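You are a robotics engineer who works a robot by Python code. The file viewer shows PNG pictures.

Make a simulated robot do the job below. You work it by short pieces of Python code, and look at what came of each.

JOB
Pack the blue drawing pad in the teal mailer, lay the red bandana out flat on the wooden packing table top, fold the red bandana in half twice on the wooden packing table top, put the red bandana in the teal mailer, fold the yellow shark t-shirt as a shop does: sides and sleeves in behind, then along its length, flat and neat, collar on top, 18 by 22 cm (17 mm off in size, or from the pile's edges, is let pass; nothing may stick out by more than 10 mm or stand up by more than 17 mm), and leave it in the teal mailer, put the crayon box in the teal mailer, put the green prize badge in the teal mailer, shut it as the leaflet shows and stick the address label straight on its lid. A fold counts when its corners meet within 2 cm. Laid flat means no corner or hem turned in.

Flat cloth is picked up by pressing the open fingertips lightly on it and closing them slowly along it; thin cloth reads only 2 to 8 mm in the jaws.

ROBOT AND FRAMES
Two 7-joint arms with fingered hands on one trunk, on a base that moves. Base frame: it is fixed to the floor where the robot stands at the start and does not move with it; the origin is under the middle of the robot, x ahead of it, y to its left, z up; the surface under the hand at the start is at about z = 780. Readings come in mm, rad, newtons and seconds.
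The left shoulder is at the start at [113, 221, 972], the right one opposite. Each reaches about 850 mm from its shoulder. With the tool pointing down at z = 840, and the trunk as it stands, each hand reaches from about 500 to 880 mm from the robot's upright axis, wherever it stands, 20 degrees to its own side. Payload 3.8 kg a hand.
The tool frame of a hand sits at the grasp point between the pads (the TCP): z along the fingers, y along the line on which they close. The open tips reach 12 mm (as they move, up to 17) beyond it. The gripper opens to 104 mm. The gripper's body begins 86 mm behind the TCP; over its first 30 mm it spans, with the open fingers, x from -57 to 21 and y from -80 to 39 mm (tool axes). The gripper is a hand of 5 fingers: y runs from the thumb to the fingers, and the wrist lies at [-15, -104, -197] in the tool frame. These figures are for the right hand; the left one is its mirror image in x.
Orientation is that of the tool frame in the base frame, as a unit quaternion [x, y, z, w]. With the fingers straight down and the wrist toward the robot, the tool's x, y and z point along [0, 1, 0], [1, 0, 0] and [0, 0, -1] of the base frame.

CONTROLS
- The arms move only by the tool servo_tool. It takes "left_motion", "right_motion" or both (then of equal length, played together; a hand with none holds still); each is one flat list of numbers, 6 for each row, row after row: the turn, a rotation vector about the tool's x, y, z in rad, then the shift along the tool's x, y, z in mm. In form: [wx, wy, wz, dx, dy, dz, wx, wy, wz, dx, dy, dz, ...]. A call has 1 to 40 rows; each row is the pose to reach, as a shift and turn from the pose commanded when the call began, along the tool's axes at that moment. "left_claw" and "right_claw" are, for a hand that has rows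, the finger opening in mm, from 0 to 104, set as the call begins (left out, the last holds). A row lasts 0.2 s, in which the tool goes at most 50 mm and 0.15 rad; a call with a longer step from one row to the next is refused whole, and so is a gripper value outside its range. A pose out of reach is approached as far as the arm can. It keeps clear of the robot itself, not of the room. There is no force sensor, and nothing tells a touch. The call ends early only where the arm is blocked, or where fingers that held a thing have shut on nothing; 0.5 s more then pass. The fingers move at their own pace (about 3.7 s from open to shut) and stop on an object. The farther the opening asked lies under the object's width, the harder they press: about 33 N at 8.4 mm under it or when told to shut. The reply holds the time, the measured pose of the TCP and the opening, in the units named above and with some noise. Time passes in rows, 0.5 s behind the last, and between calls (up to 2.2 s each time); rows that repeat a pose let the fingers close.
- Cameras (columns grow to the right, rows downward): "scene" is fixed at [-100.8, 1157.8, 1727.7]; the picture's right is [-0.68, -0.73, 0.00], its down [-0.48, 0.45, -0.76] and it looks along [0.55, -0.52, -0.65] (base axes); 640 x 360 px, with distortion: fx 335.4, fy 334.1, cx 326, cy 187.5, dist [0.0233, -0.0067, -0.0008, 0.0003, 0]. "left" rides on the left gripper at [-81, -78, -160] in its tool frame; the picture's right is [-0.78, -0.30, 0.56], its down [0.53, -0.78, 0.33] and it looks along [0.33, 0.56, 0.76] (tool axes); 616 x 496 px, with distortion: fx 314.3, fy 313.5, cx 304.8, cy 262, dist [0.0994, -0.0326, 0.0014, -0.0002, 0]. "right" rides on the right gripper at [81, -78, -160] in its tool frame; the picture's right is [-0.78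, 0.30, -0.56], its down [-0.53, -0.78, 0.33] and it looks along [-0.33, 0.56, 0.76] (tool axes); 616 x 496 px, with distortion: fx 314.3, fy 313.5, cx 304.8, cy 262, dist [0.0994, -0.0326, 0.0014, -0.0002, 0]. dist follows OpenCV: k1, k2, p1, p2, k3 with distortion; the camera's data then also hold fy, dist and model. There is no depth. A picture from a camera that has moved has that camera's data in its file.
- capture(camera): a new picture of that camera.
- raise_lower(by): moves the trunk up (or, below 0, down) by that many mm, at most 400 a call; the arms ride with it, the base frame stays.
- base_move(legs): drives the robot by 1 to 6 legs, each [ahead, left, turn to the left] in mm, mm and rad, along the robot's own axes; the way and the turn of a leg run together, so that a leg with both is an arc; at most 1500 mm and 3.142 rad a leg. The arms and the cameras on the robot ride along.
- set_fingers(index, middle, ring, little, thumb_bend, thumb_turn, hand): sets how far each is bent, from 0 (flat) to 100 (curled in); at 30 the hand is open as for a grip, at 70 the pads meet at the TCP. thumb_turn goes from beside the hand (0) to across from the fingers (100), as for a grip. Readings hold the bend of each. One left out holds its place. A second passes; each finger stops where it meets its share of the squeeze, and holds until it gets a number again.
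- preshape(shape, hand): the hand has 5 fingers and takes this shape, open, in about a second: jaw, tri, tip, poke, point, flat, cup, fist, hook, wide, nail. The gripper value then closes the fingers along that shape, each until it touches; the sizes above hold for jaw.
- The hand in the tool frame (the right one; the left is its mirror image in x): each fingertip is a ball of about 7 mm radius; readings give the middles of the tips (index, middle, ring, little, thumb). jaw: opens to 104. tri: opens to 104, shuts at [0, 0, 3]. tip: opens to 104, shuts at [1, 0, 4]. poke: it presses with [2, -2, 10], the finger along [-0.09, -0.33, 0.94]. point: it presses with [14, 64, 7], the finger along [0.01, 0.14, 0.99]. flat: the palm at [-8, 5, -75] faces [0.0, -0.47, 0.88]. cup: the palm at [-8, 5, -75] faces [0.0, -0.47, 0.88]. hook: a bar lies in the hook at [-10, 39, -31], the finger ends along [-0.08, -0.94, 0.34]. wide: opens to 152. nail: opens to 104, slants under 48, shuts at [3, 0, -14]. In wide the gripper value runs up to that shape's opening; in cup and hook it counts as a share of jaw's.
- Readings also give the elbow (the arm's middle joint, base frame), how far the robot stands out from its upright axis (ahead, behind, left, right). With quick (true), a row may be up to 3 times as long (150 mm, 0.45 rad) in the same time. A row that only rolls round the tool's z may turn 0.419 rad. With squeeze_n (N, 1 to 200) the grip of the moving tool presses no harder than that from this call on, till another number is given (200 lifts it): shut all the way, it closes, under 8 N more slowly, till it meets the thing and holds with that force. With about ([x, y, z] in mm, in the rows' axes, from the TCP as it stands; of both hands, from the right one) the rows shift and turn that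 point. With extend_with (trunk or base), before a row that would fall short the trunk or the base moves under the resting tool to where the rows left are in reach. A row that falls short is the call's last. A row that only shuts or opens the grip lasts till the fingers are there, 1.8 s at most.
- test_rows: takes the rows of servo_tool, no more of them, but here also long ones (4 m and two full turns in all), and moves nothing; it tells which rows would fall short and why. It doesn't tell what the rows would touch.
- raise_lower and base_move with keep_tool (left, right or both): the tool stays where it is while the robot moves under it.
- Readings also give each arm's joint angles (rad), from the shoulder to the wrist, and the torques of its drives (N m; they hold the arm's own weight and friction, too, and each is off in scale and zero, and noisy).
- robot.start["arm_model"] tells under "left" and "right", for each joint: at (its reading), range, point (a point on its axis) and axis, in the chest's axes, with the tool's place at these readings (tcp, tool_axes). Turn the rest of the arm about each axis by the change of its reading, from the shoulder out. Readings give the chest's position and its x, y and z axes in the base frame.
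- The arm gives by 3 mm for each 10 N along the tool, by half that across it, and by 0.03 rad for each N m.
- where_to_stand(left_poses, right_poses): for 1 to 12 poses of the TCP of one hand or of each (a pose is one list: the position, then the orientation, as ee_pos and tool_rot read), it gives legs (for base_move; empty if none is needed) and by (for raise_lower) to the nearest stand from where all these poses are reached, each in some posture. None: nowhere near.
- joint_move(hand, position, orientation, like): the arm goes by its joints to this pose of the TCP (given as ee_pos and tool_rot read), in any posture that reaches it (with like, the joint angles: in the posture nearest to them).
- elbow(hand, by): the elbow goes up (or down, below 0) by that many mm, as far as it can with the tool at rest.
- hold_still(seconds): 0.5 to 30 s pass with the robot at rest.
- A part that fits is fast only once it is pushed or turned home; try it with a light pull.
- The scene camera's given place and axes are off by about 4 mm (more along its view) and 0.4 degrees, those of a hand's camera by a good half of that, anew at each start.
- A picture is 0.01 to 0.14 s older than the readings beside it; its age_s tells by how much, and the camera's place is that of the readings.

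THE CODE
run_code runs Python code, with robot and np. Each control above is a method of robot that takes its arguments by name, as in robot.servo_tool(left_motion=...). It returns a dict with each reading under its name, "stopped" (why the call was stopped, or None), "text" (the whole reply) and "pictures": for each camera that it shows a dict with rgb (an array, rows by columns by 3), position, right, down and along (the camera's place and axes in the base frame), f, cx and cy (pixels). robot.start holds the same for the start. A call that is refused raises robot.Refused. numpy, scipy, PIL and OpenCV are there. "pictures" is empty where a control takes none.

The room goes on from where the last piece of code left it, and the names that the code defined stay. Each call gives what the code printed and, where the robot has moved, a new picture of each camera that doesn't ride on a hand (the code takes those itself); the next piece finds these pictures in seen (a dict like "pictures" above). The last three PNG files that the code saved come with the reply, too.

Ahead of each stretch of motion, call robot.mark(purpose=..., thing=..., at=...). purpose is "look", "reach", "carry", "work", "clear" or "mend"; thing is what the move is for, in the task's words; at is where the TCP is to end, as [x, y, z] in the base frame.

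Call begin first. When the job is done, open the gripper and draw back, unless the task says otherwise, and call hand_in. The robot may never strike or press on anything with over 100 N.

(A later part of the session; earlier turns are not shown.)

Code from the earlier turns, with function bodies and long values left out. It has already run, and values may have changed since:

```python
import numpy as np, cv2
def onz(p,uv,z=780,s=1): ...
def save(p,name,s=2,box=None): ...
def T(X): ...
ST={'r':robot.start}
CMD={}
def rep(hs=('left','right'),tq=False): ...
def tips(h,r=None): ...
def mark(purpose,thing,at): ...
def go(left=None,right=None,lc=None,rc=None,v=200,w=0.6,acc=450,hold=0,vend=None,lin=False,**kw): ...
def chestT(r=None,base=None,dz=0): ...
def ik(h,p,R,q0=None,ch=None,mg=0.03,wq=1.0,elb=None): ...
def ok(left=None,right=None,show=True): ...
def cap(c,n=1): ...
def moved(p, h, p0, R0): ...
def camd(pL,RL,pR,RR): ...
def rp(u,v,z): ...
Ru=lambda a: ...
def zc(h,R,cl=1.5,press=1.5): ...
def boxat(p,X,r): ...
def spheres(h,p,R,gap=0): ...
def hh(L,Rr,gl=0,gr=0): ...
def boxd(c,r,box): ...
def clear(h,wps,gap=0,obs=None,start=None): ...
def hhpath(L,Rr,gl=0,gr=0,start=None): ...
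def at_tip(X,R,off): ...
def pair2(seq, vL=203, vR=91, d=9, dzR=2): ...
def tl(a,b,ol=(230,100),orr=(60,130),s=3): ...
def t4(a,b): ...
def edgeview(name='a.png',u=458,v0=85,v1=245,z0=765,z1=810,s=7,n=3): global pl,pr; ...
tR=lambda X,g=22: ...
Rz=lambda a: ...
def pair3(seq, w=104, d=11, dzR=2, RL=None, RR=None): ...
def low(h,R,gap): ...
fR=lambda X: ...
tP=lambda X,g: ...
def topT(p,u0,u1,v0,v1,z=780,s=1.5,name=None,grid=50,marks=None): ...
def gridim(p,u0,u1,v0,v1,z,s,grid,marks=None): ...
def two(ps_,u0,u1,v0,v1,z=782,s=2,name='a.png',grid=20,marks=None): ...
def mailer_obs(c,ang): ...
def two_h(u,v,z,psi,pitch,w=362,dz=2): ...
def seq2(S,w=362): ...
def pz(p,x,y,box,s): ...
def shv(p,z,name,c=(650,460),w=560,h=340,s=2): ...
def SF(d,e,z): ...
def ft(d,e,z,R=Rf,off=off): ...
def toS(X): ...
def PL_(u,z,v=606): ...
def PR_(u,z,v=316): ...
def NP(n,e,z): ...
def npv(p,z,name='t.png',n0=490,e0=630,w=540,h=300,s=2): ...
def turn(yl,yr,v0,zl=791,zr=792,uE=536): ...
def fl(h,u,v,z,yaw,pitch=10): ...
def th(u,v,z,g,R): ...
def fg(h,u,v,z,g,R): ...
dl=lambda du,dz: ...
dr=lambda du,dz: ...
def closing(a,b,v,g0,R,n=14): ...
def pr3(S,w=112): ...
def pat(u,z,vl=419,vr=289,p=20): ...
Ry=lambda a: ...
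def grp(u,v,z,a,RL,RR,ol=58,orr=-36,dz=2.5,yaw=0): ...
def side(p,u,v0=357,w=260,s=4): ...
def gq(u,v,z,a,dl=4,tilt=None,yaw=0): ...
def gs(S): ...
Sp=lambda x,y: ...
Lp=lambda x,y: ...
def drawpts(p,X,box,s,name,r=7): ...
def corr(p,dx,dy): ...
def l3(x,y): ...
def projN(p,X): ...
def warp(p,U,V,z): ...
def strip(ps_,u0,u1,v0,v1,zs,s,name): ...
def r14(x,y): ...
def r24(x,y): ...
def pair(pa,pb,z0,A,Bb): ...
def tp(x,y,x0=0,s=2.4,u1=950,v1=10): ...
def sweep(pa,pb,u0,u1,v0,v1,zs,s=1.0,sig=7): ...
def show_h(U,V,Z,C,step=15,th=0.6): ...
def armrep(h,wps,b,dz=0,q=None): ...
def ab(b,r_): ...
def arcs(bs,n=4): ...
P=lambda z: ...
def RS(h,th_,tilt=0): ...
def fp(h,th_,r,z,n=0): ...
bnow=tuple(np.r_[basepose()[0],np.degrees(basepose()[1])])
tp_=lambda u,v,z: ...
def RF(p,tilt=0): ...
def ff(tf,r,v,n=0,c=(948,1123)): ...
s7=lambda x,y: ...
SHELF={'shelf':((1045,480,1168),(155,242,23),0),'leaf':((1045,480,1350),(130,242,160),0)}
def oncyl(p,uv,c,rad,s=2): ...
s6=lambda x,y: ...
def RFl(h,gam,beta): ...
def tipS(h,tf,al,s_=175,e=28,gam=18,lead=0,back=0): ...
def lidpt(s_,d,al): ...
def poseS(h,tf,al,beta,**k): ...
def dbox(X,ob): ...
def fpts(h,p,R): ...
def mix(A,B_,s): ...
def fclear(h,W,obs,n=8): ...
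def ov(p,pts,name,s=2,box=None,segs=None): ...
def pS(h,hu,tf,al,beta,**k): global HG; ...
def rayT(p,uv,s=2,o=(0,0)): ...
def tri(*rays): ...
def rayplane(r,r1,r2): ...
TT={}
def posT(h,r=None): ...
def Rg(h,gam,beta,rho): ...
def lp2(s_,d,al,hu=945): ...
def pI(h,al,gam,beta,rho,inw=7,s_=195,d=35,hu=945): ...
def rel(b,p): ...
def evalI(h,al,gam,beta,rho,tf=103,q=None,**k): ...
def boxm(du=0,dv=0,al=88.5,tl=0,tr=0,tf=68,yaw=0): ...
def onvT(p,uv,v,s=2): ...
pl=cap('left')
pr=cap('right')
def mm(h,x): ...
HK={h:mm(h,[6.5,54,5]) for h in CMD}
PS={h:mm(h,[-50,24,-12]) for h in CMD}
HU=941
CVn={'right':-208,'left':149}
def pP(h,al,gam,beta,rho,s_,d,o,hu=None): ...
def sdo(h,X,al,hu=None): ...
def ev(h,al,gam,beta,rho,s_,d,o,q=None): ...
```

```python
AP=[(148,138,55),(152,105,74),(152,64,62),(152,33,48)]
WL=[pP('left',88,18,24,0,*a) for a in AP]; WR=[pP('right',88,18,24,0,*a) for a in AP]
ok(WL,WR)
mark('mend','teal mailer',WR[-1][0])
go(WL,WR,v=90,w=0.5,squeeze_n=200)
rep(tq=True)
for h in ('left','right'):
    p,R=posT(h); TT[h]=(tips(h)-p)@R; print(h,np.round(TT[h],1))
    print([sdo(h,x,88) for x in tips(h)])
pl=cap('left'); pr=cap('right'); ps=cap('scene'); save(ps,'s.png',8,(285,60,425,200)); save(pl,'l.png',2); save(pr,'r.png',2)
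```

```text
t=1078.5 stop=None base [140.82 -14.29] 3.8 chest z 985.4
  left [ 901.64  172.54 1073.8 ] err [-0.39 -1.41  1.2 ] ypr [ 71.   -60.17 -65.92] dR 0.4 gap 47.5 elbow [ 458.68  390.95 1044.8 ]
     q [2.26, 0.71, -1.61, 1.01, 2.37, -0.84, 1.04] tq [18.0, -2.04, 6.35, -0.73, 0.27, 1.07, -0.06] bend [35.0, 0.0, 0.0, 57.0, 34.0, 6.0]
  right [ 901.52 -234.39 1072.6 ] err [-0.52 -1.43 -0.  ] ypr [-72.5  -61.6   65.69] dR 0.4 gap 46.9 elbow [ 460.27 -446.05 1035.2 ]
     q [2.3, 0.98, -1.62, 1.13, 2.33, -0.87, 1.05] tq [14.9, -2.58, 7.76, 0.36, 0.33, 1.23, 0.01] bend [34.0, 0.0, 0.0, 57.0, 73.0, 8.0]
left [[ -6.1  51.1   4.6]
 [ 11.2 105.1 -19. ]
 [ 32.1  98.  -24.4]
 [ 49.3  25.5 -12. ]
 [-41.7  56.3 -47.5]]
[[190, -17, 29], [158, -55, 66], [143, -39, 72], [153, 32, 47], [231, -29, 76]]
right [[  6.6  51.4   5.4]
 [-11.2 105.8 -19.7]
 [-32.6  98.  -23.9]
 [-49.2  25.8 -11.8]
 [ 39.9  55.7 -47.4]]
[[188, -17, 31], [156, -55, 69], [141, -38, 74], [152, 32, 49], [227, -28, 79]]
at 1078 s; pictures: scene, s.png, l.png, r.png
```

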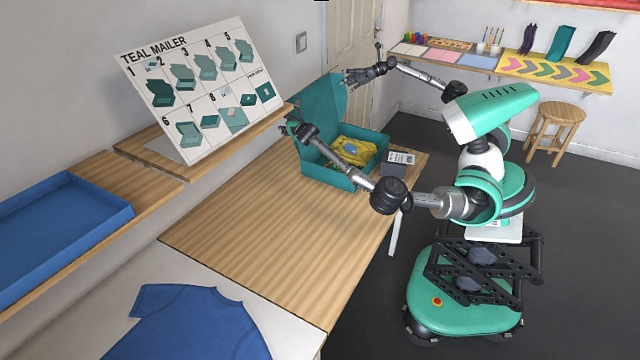

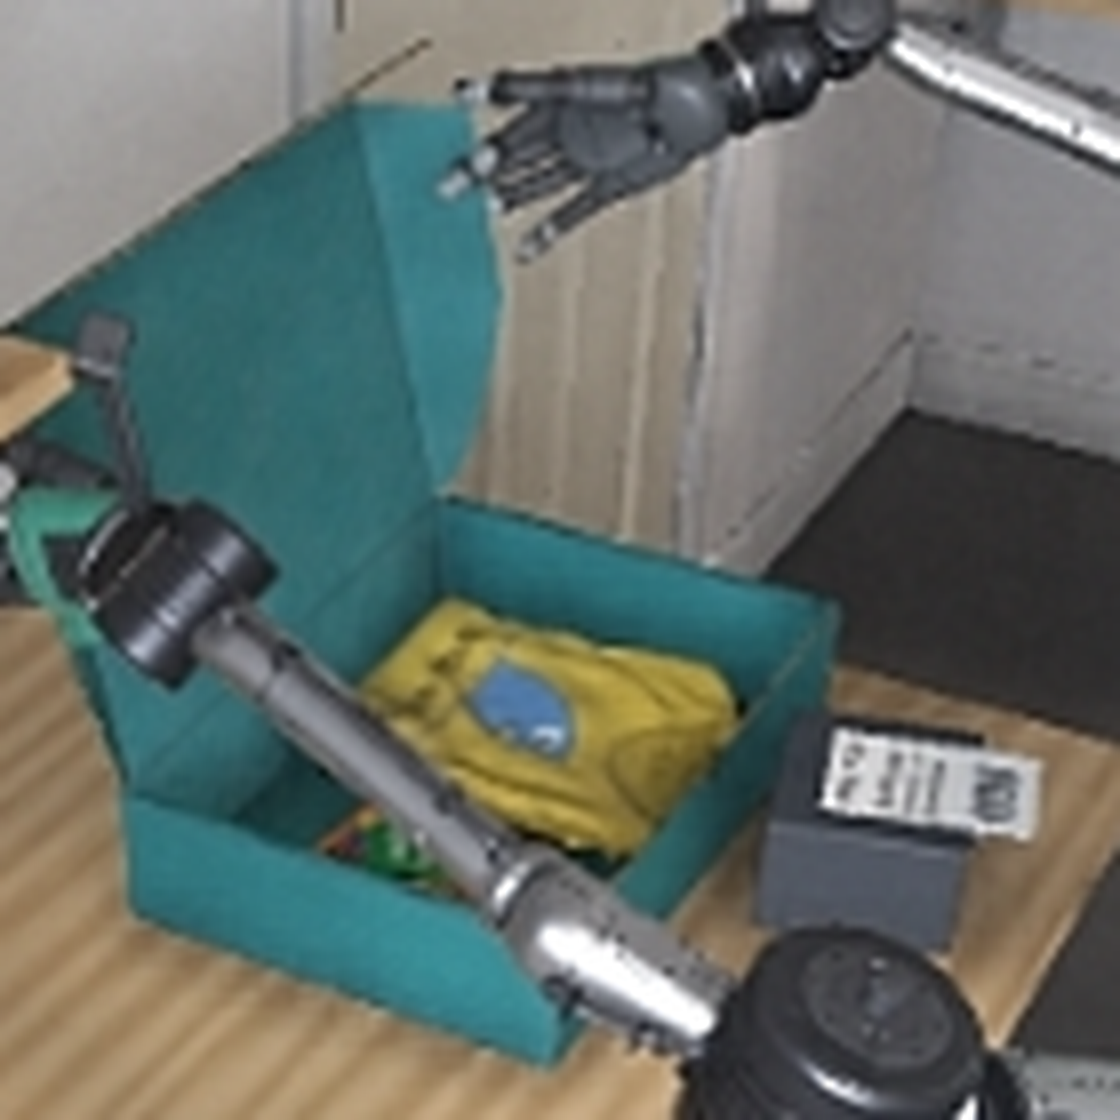

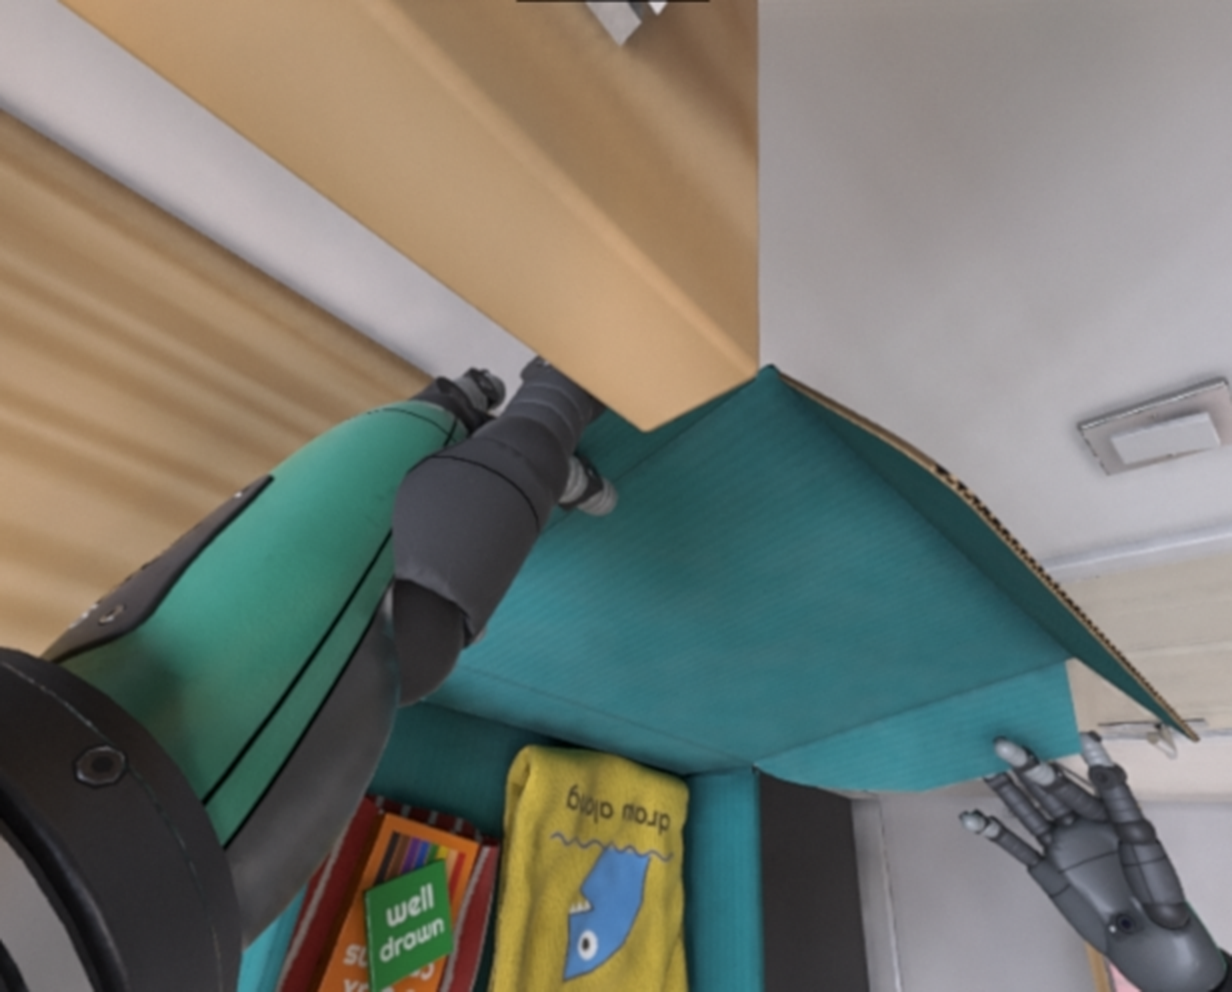

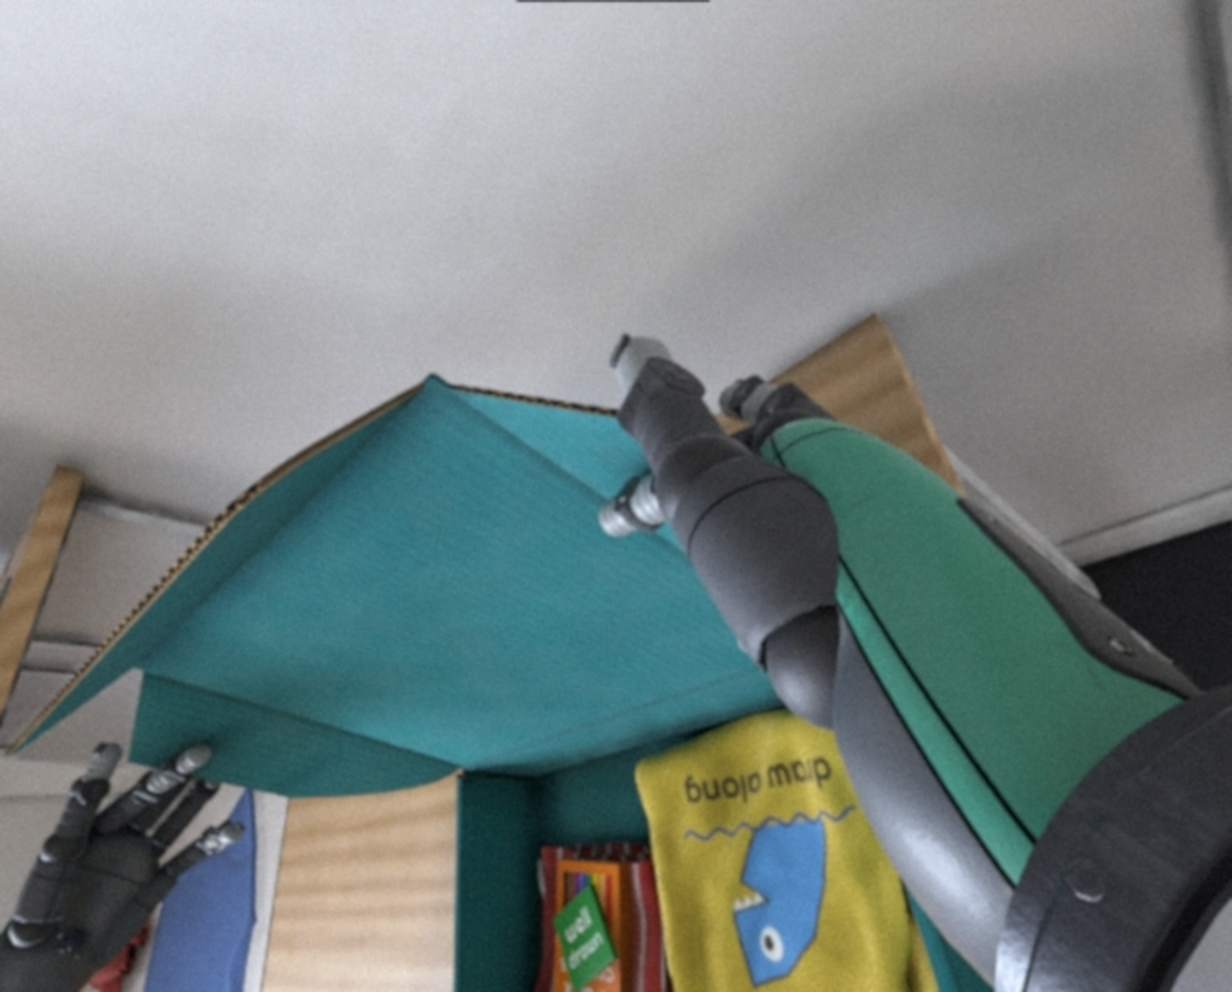

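```python
cl=corr(pl,-2.5,3.7); cr=corr(pr,-2,3)
print('R crease top',tri(rayT(cl,(1068,661)),rayT(cr,(447,388))))
print('R crease top',onvT(cl,(1068,661),-209),' L crease top',onvT(cr,(143,675),150))
print('R free top',rayplane(rayT(cl,(1081,752)),rayT(cr,(447,388)),rayT(cr,(615,412))))
print('R hinge',T(onz(cl,(755,768),869,2)),' L hinge',T(onz(cr,(462,771),869,2)))
M=boxm(-6,0,107,55,55)
ov(ps,M,'s.png',8,(285,60,425,200));ov(cl,M,'l.png'); ov(cr,M,'r.png')
print(tips('left'),tips('right'))
```

```text
R crease top (array([1007.62, -204.59, 1107.75]), [2.0, 2.0])
R crease top [1010.15 -209.   1108.63]  L crease top [1004.88  150.   1108.79]
R free top [ 963.92 -263.1  1091.56]
R hinge [ 944.02 -201.38  869.  ]  L hinge [942.28 140.77 869.  ]
[[ 951.21  178.13 1060.35]
 [ 990.25  214.75 1030.23]
 [ 974.93  221.25 1014.76]
 [ 904.08  196.12 1022.2 ]
 [ 962.03  224.94 1101.58]] [[ 951.56 -239.26 1058.94]
 [ 990.2  -277.35 1027.93]
 [ 974.1  -282.42 1012.08]
 [ 903.85 -257.4  1020.73]
 [ 960.68 -287.23 1098.07]]
at 1078 s; pictures: s.png, l.png, r.png
```

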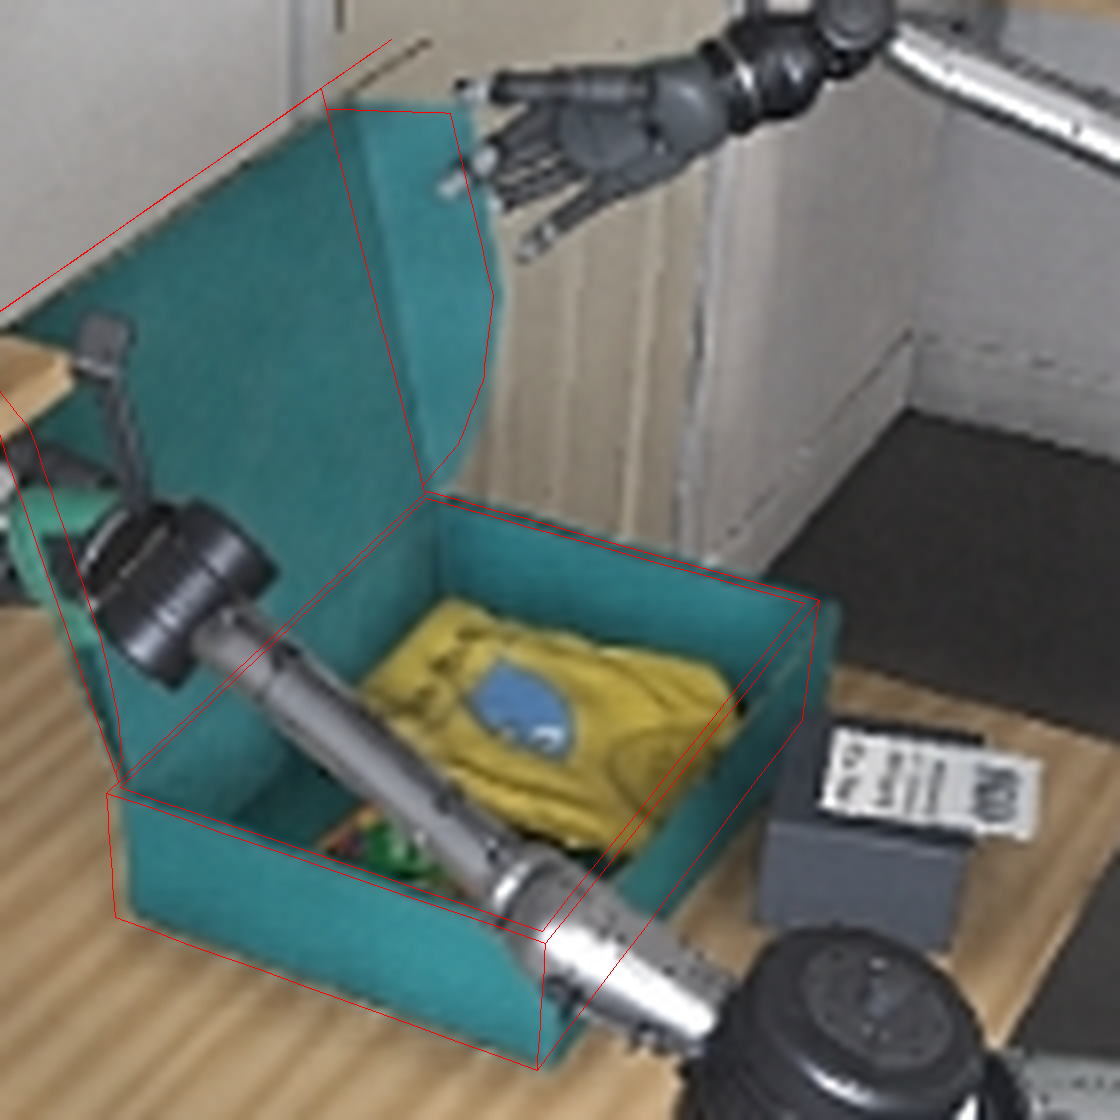

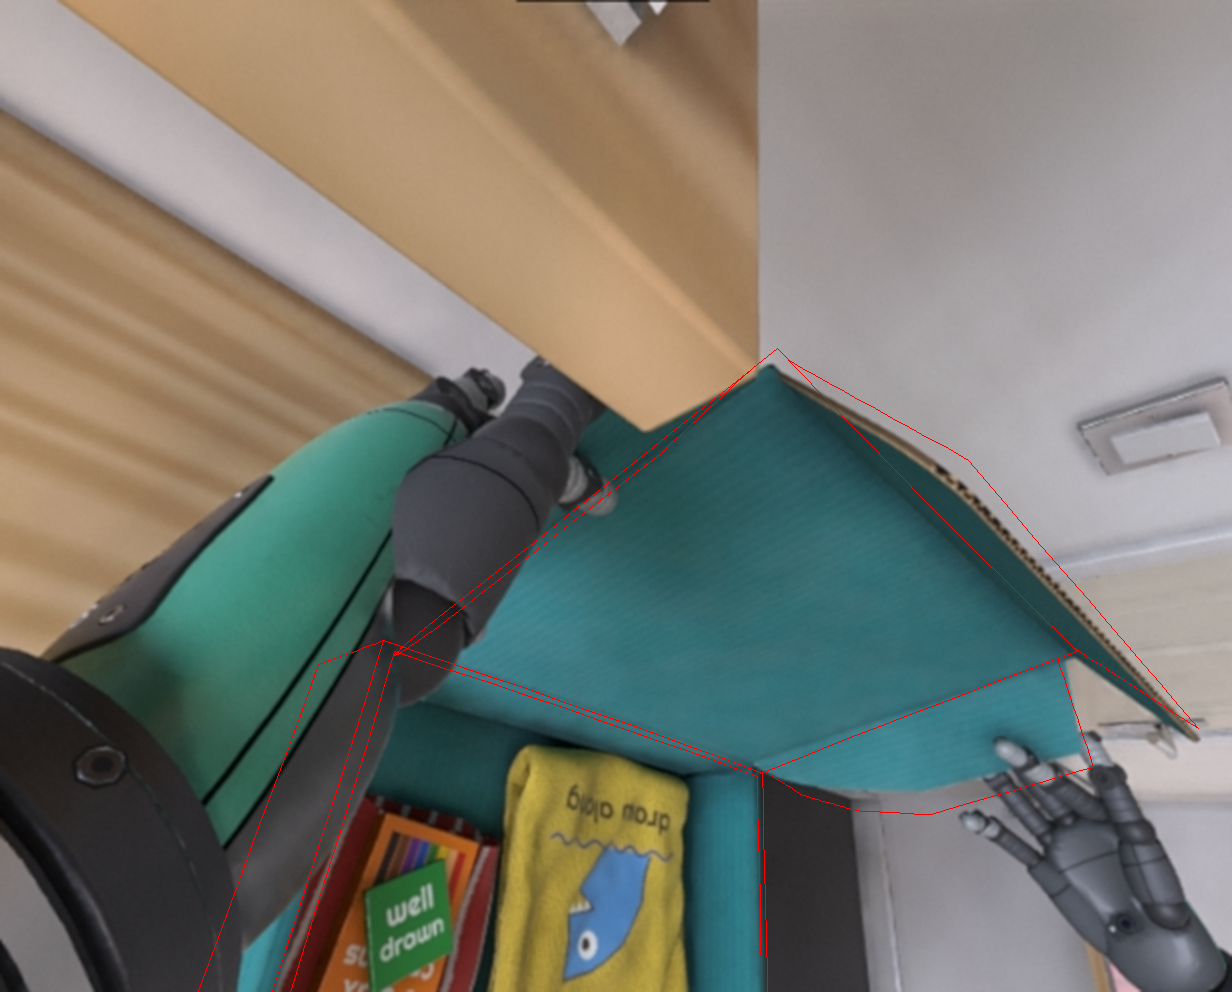

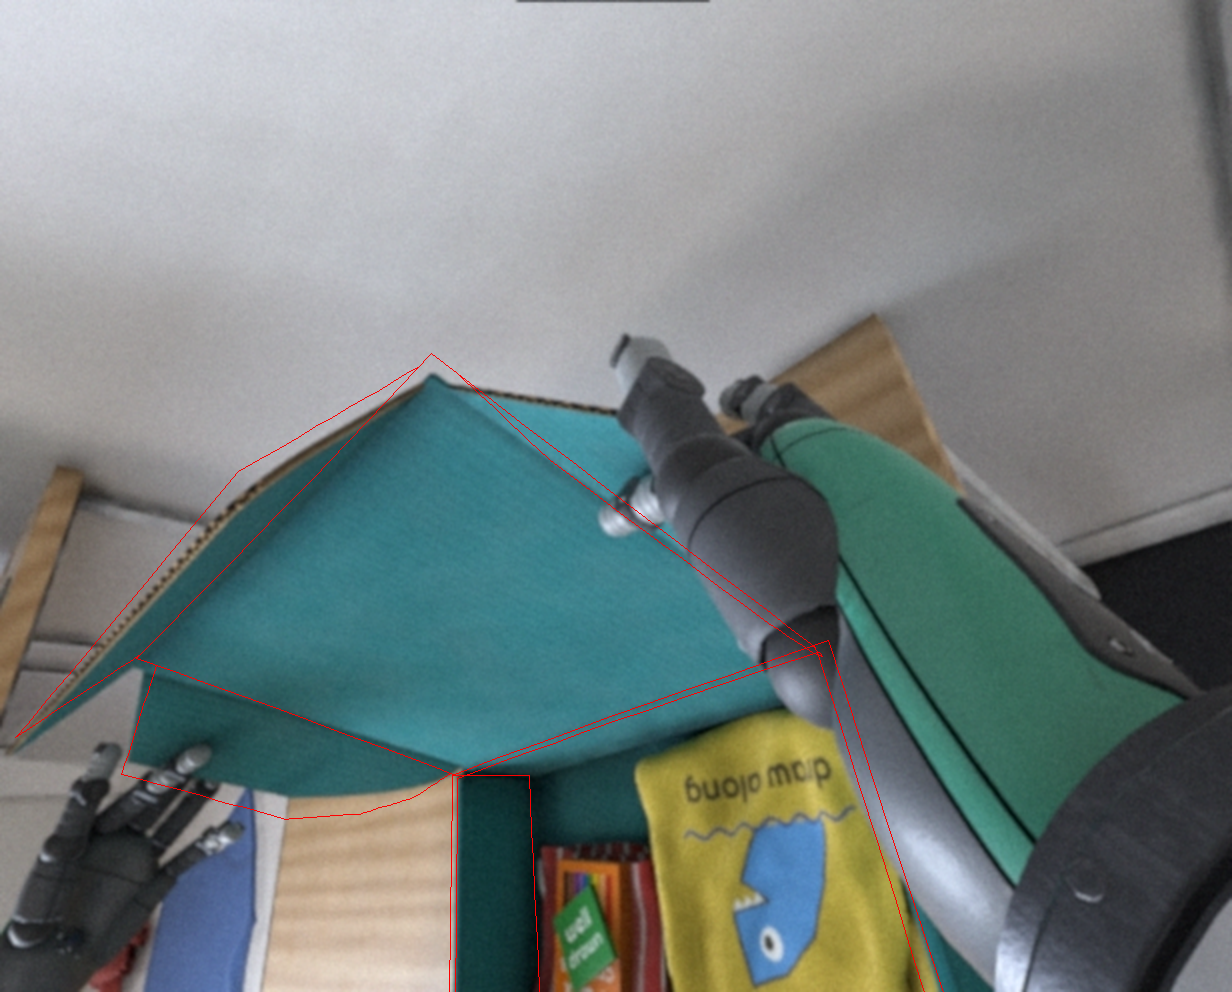

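```python
WL=[pP('left',88,18,24,0,152,33,90)]; WR=[pP('right',88,18,24,0,152,33,90)]
print(fclear('left',WL,SHELF))
ok(WL,WR)
mark('mend','teal mailer',WR[-1][0])
go(WL,WR,v=50,w=0.5)
rep(tq=True)
pl=cap('left'); pr=cap('right'); ps=cap('scene'); save(ps,'s.png',8,(285,60,425,200)); save(pl,'l.png',2); save(pr,'r.png',2)
```

```text
[(19, 'thumb2', 'shelf'), (19, 'thumb2', 'shelf'), (19, 'thumb2', 'shelf')]
t=1080.0 stop=None base [140.82 -14.29] 3.8 chest z 985.9
  left [ 901.7   214.82 1073.2 ] err [-0.34 -1.13  0.6 ] ypr [ 71.22 -60.43 -65.76] dR 0.4 gap 44.2 elbow [ 456.05  396.2  1043.1 ]
     q [2.25, 0.73, -1.6, 0.91, 2.42, -0.92, 0.94] tq [17.44, -2.01, 6.11, -0.7, 0.22, 1.1, -0.04] bend [28.0, 0.0, 0.0, 57.0, 34.0, 6.0]
  right [ 901.57 -275.97 1072.7 ] err [-0.46 -1.02  0.1 ] ypr [-72.87 -61.97  65.65] dR 0.5 gap 43.0 elbow [ 457.09 -449.13 1036.  ]
     q [2.31, 0.99, -1.64, 1.02, 2.4, -0.95, 0.94] tq [14.86, -3.97, 7.67, 0.33, 0.5, 0.99, -0.04] bend [26.0, 0.0, 0.0, 57.0, 73.0, 6.0]
at 1080 s; pictures: scene, s.png, l.png, r.png
```

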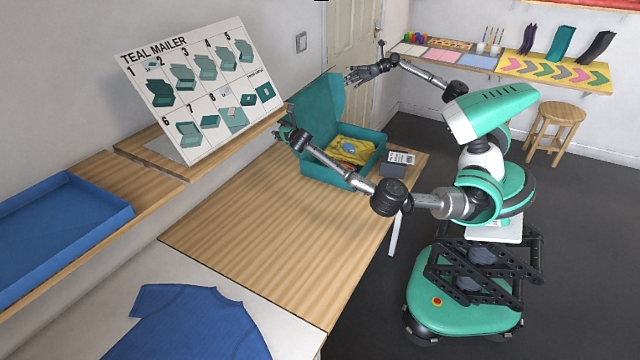

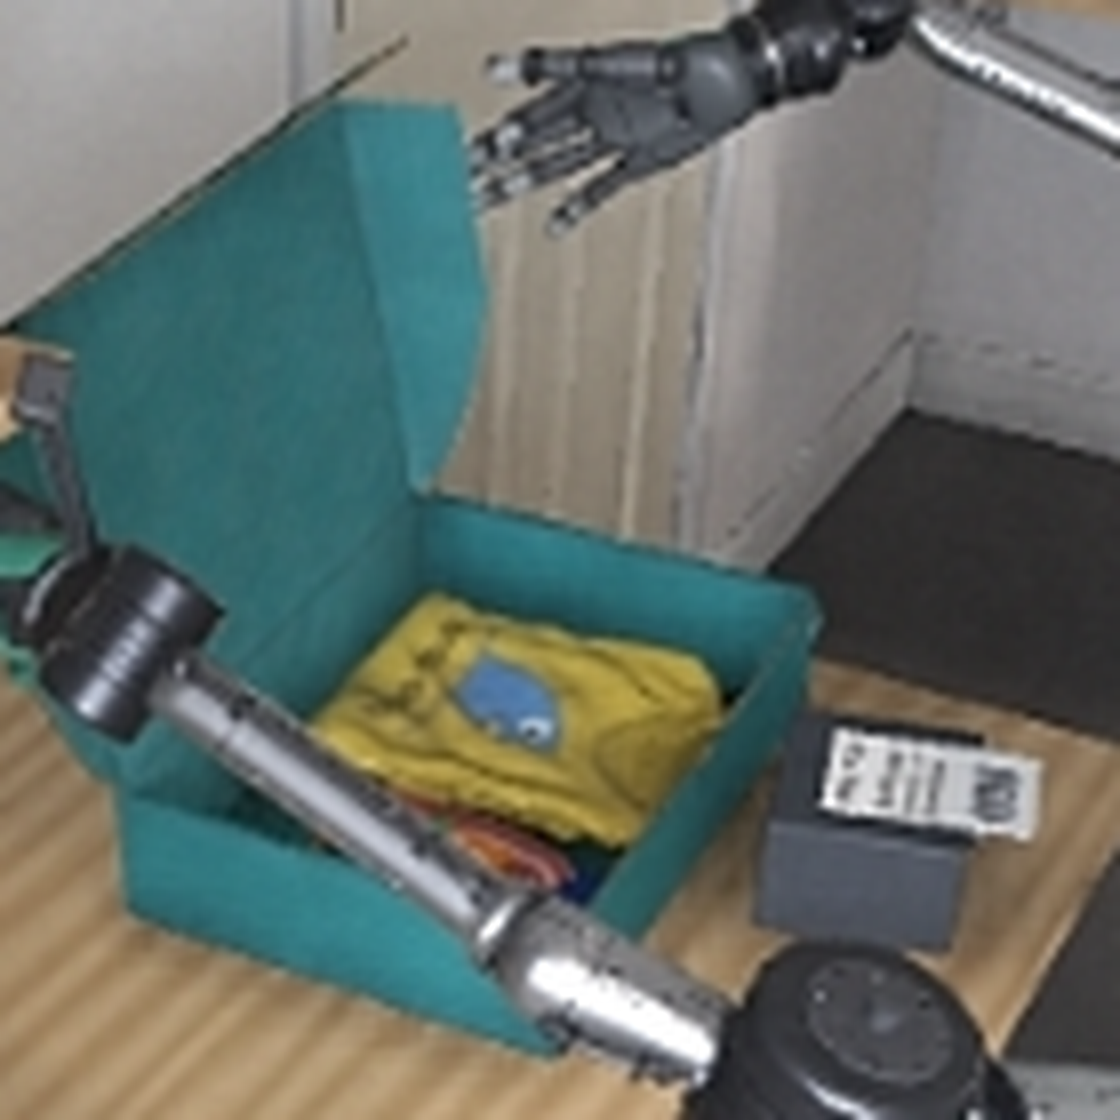

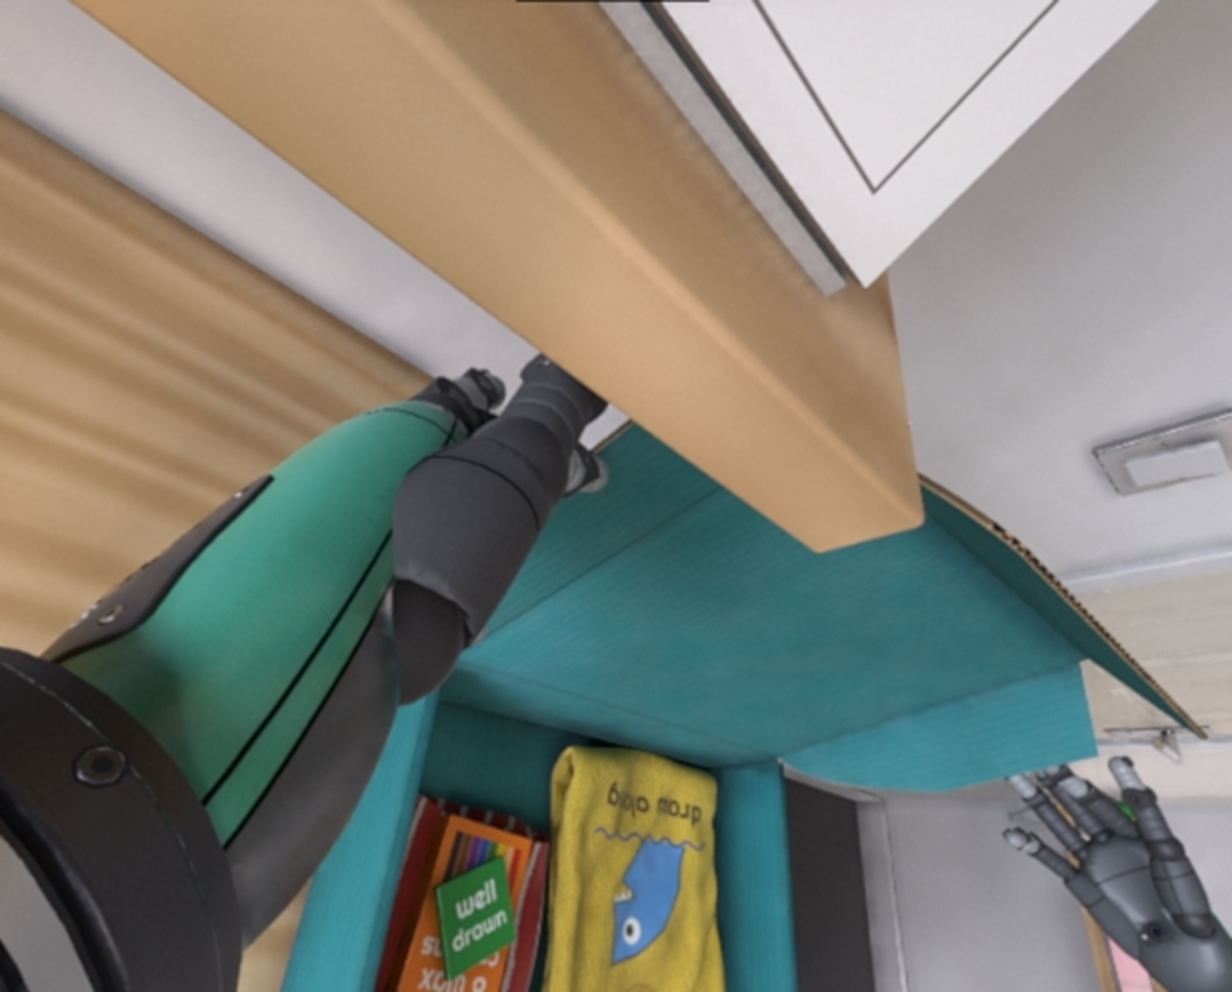

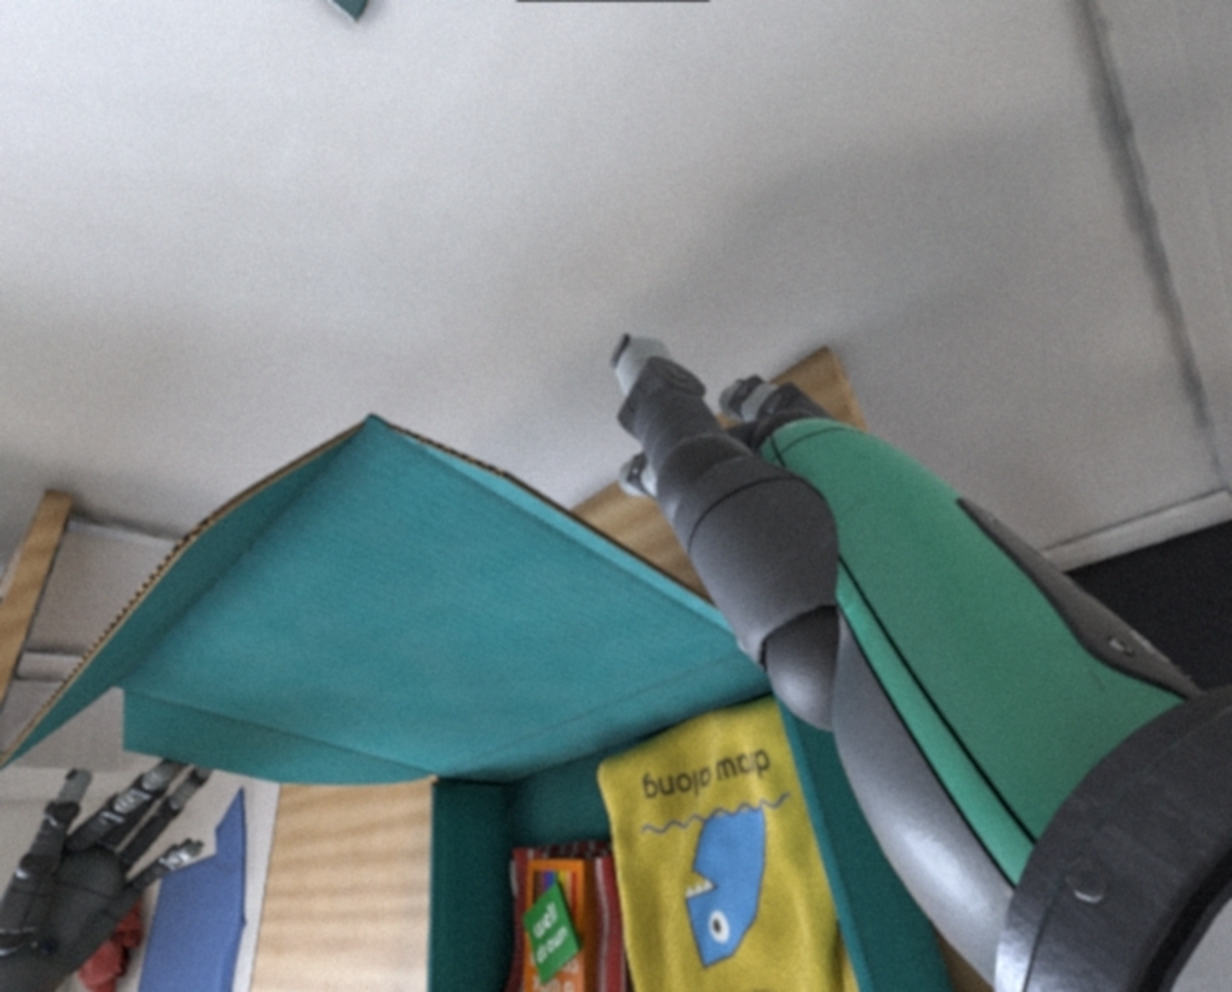

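```python
cl=corr(pl,-2.5,3.7); cr=corr(pr,-2,3)
print('R crease top',tri(rayT(cl,(1080,662)),rayT(cr,(384,424))))
print('R free top',tri(rayT(cl,(1096,756)),rayT(cr,(508,477))))
print('L free top',tri(rayT(cl,(632,422)),rayT(cr,(124,749))))
print('L crease top',onvT(cr,(122,689),152))
print('R hinge',T(onz(cl,(779,759),869,2)),' L hinge',T(onz(cr,(436,779),869,2)), tri(rayT(cl,(442,660)),rayT(cr,(436,779))))
print(tips('left'),tips('right'))
save(pr,'r.png',8,(10,330,170,460)); save(pl,'l.png',8,(230,170,370,300))
```

```text
R crease top (array([1019.75, -199.76, 1107.92]), [0.6, 0.6])
R free top (array([ 968.22, -257.11, 1090.68]), [1.8, 1.8])
L free top (array([ 980.81,  226.74, 1082.74]), [6.0, 6.0])
L crease top [1007.85  152.   1111.18]
R hinge [ 959.63 -197.16  869.  ]  L hinge [943.94 141.74 869.  ] (array([946.32, 158.69, 858.22]), [0.9, 0.9])
[[ 960.54  224.73 1057.88]
 [ 990.18  256.96 1029.3 ]
 [ 974.81  263.45 1013.87]
 [ 903.98  238.36 1021.57]
 [ 962.2   267.23 1100.74]] [[ 962.97 -287.04 1056.84]
 [ 990.18 -318.89 1027.81]
 [ 974.04 -323.9  1011.96]
 [ 903.83 -298.86 1020.77]
 [ 962.06 -328.91 1097.39]]
at 1080 s; pictures: r.png, l.png
```

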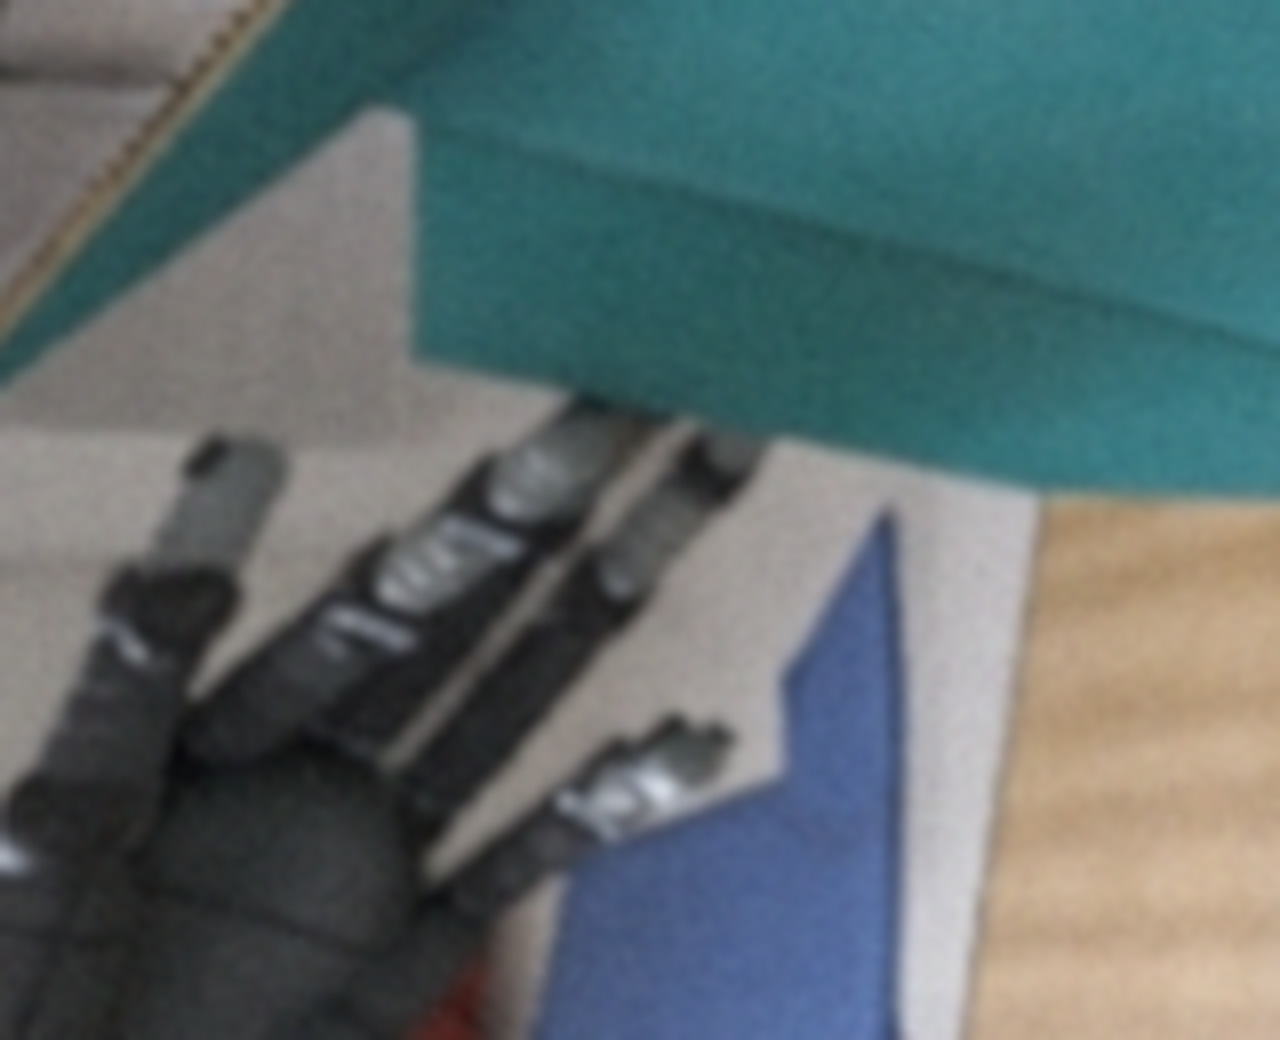

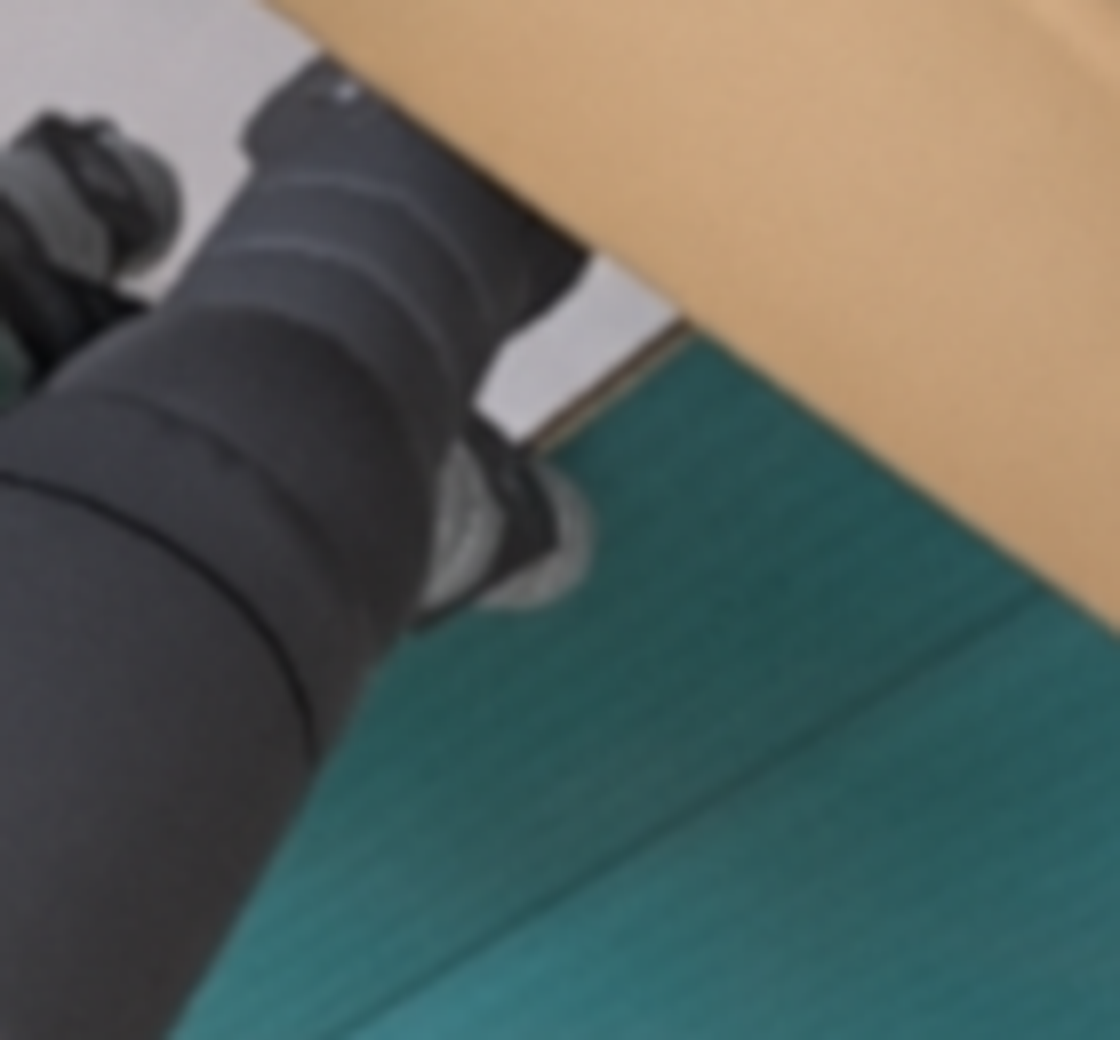

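```python
WL=[pP('left',88,18,24,0,151,42,97),pP('left',88,18,24,0,150,44,112)]
print(fclear('left',WL,SHELF))
ok(WL,None)
mark('mend','teal mailer',WL[-1][0])
go(WL,None,v=40,w=0.5)
rep(tq=True)
pl=cap('left'); pr=cap('right'); ps=cap('scene'); save(ps,'s.png',8,(285,60,425,200)); save(pl,'l.png',2); save(pr,'r.png',2)
```

```text
[(19, 'thumb2', 'shelf'), (19, 'thumb2', 'shelf'), (19, 'thumb2', 'shelf')]
t=1081.2 stop=None base [140.82 -14.29] 3.8 chest z 985.9
  left [ 890.53  237.39 1071.5 ] err [-0.58 -0.56  1.28] ypr [ 71.33 -60.51 -65.84] dR 0.3 gap 44.0 elbow [ 445.32  408.97 1039.  ]
     q [2.25, 0.79, -1.58, 0.94, 2.41, -0.95, 0.92] tq [16.78, -3.31, 6.4, -0.44, 0.55, 0.76, -0.13] bend [27.0, 0.0, 0.0, 57.0, 34.0, 6.0]
  right [ 902.14 -275.84 1072.2 ] err [ 0.11 -0.89 -0.4 ] ypr [-72.79 -61.77  65.74] dR 0.4 gap 43.0 elbow [ 457.36 -448.27 1034.8 ]
     q [2.31, 0.99, -1.64, 1.02, 2.4, -0.95, 0.94] tq [14.28, -3.31, 8.08, 0.43, 0.56, 0.93, 0.01] bend [26.0, 0.0, 0.0, 57.0, 73.0, 6.0]
at 1081 s; pictures: scene, s.png, l.png, r.png
```

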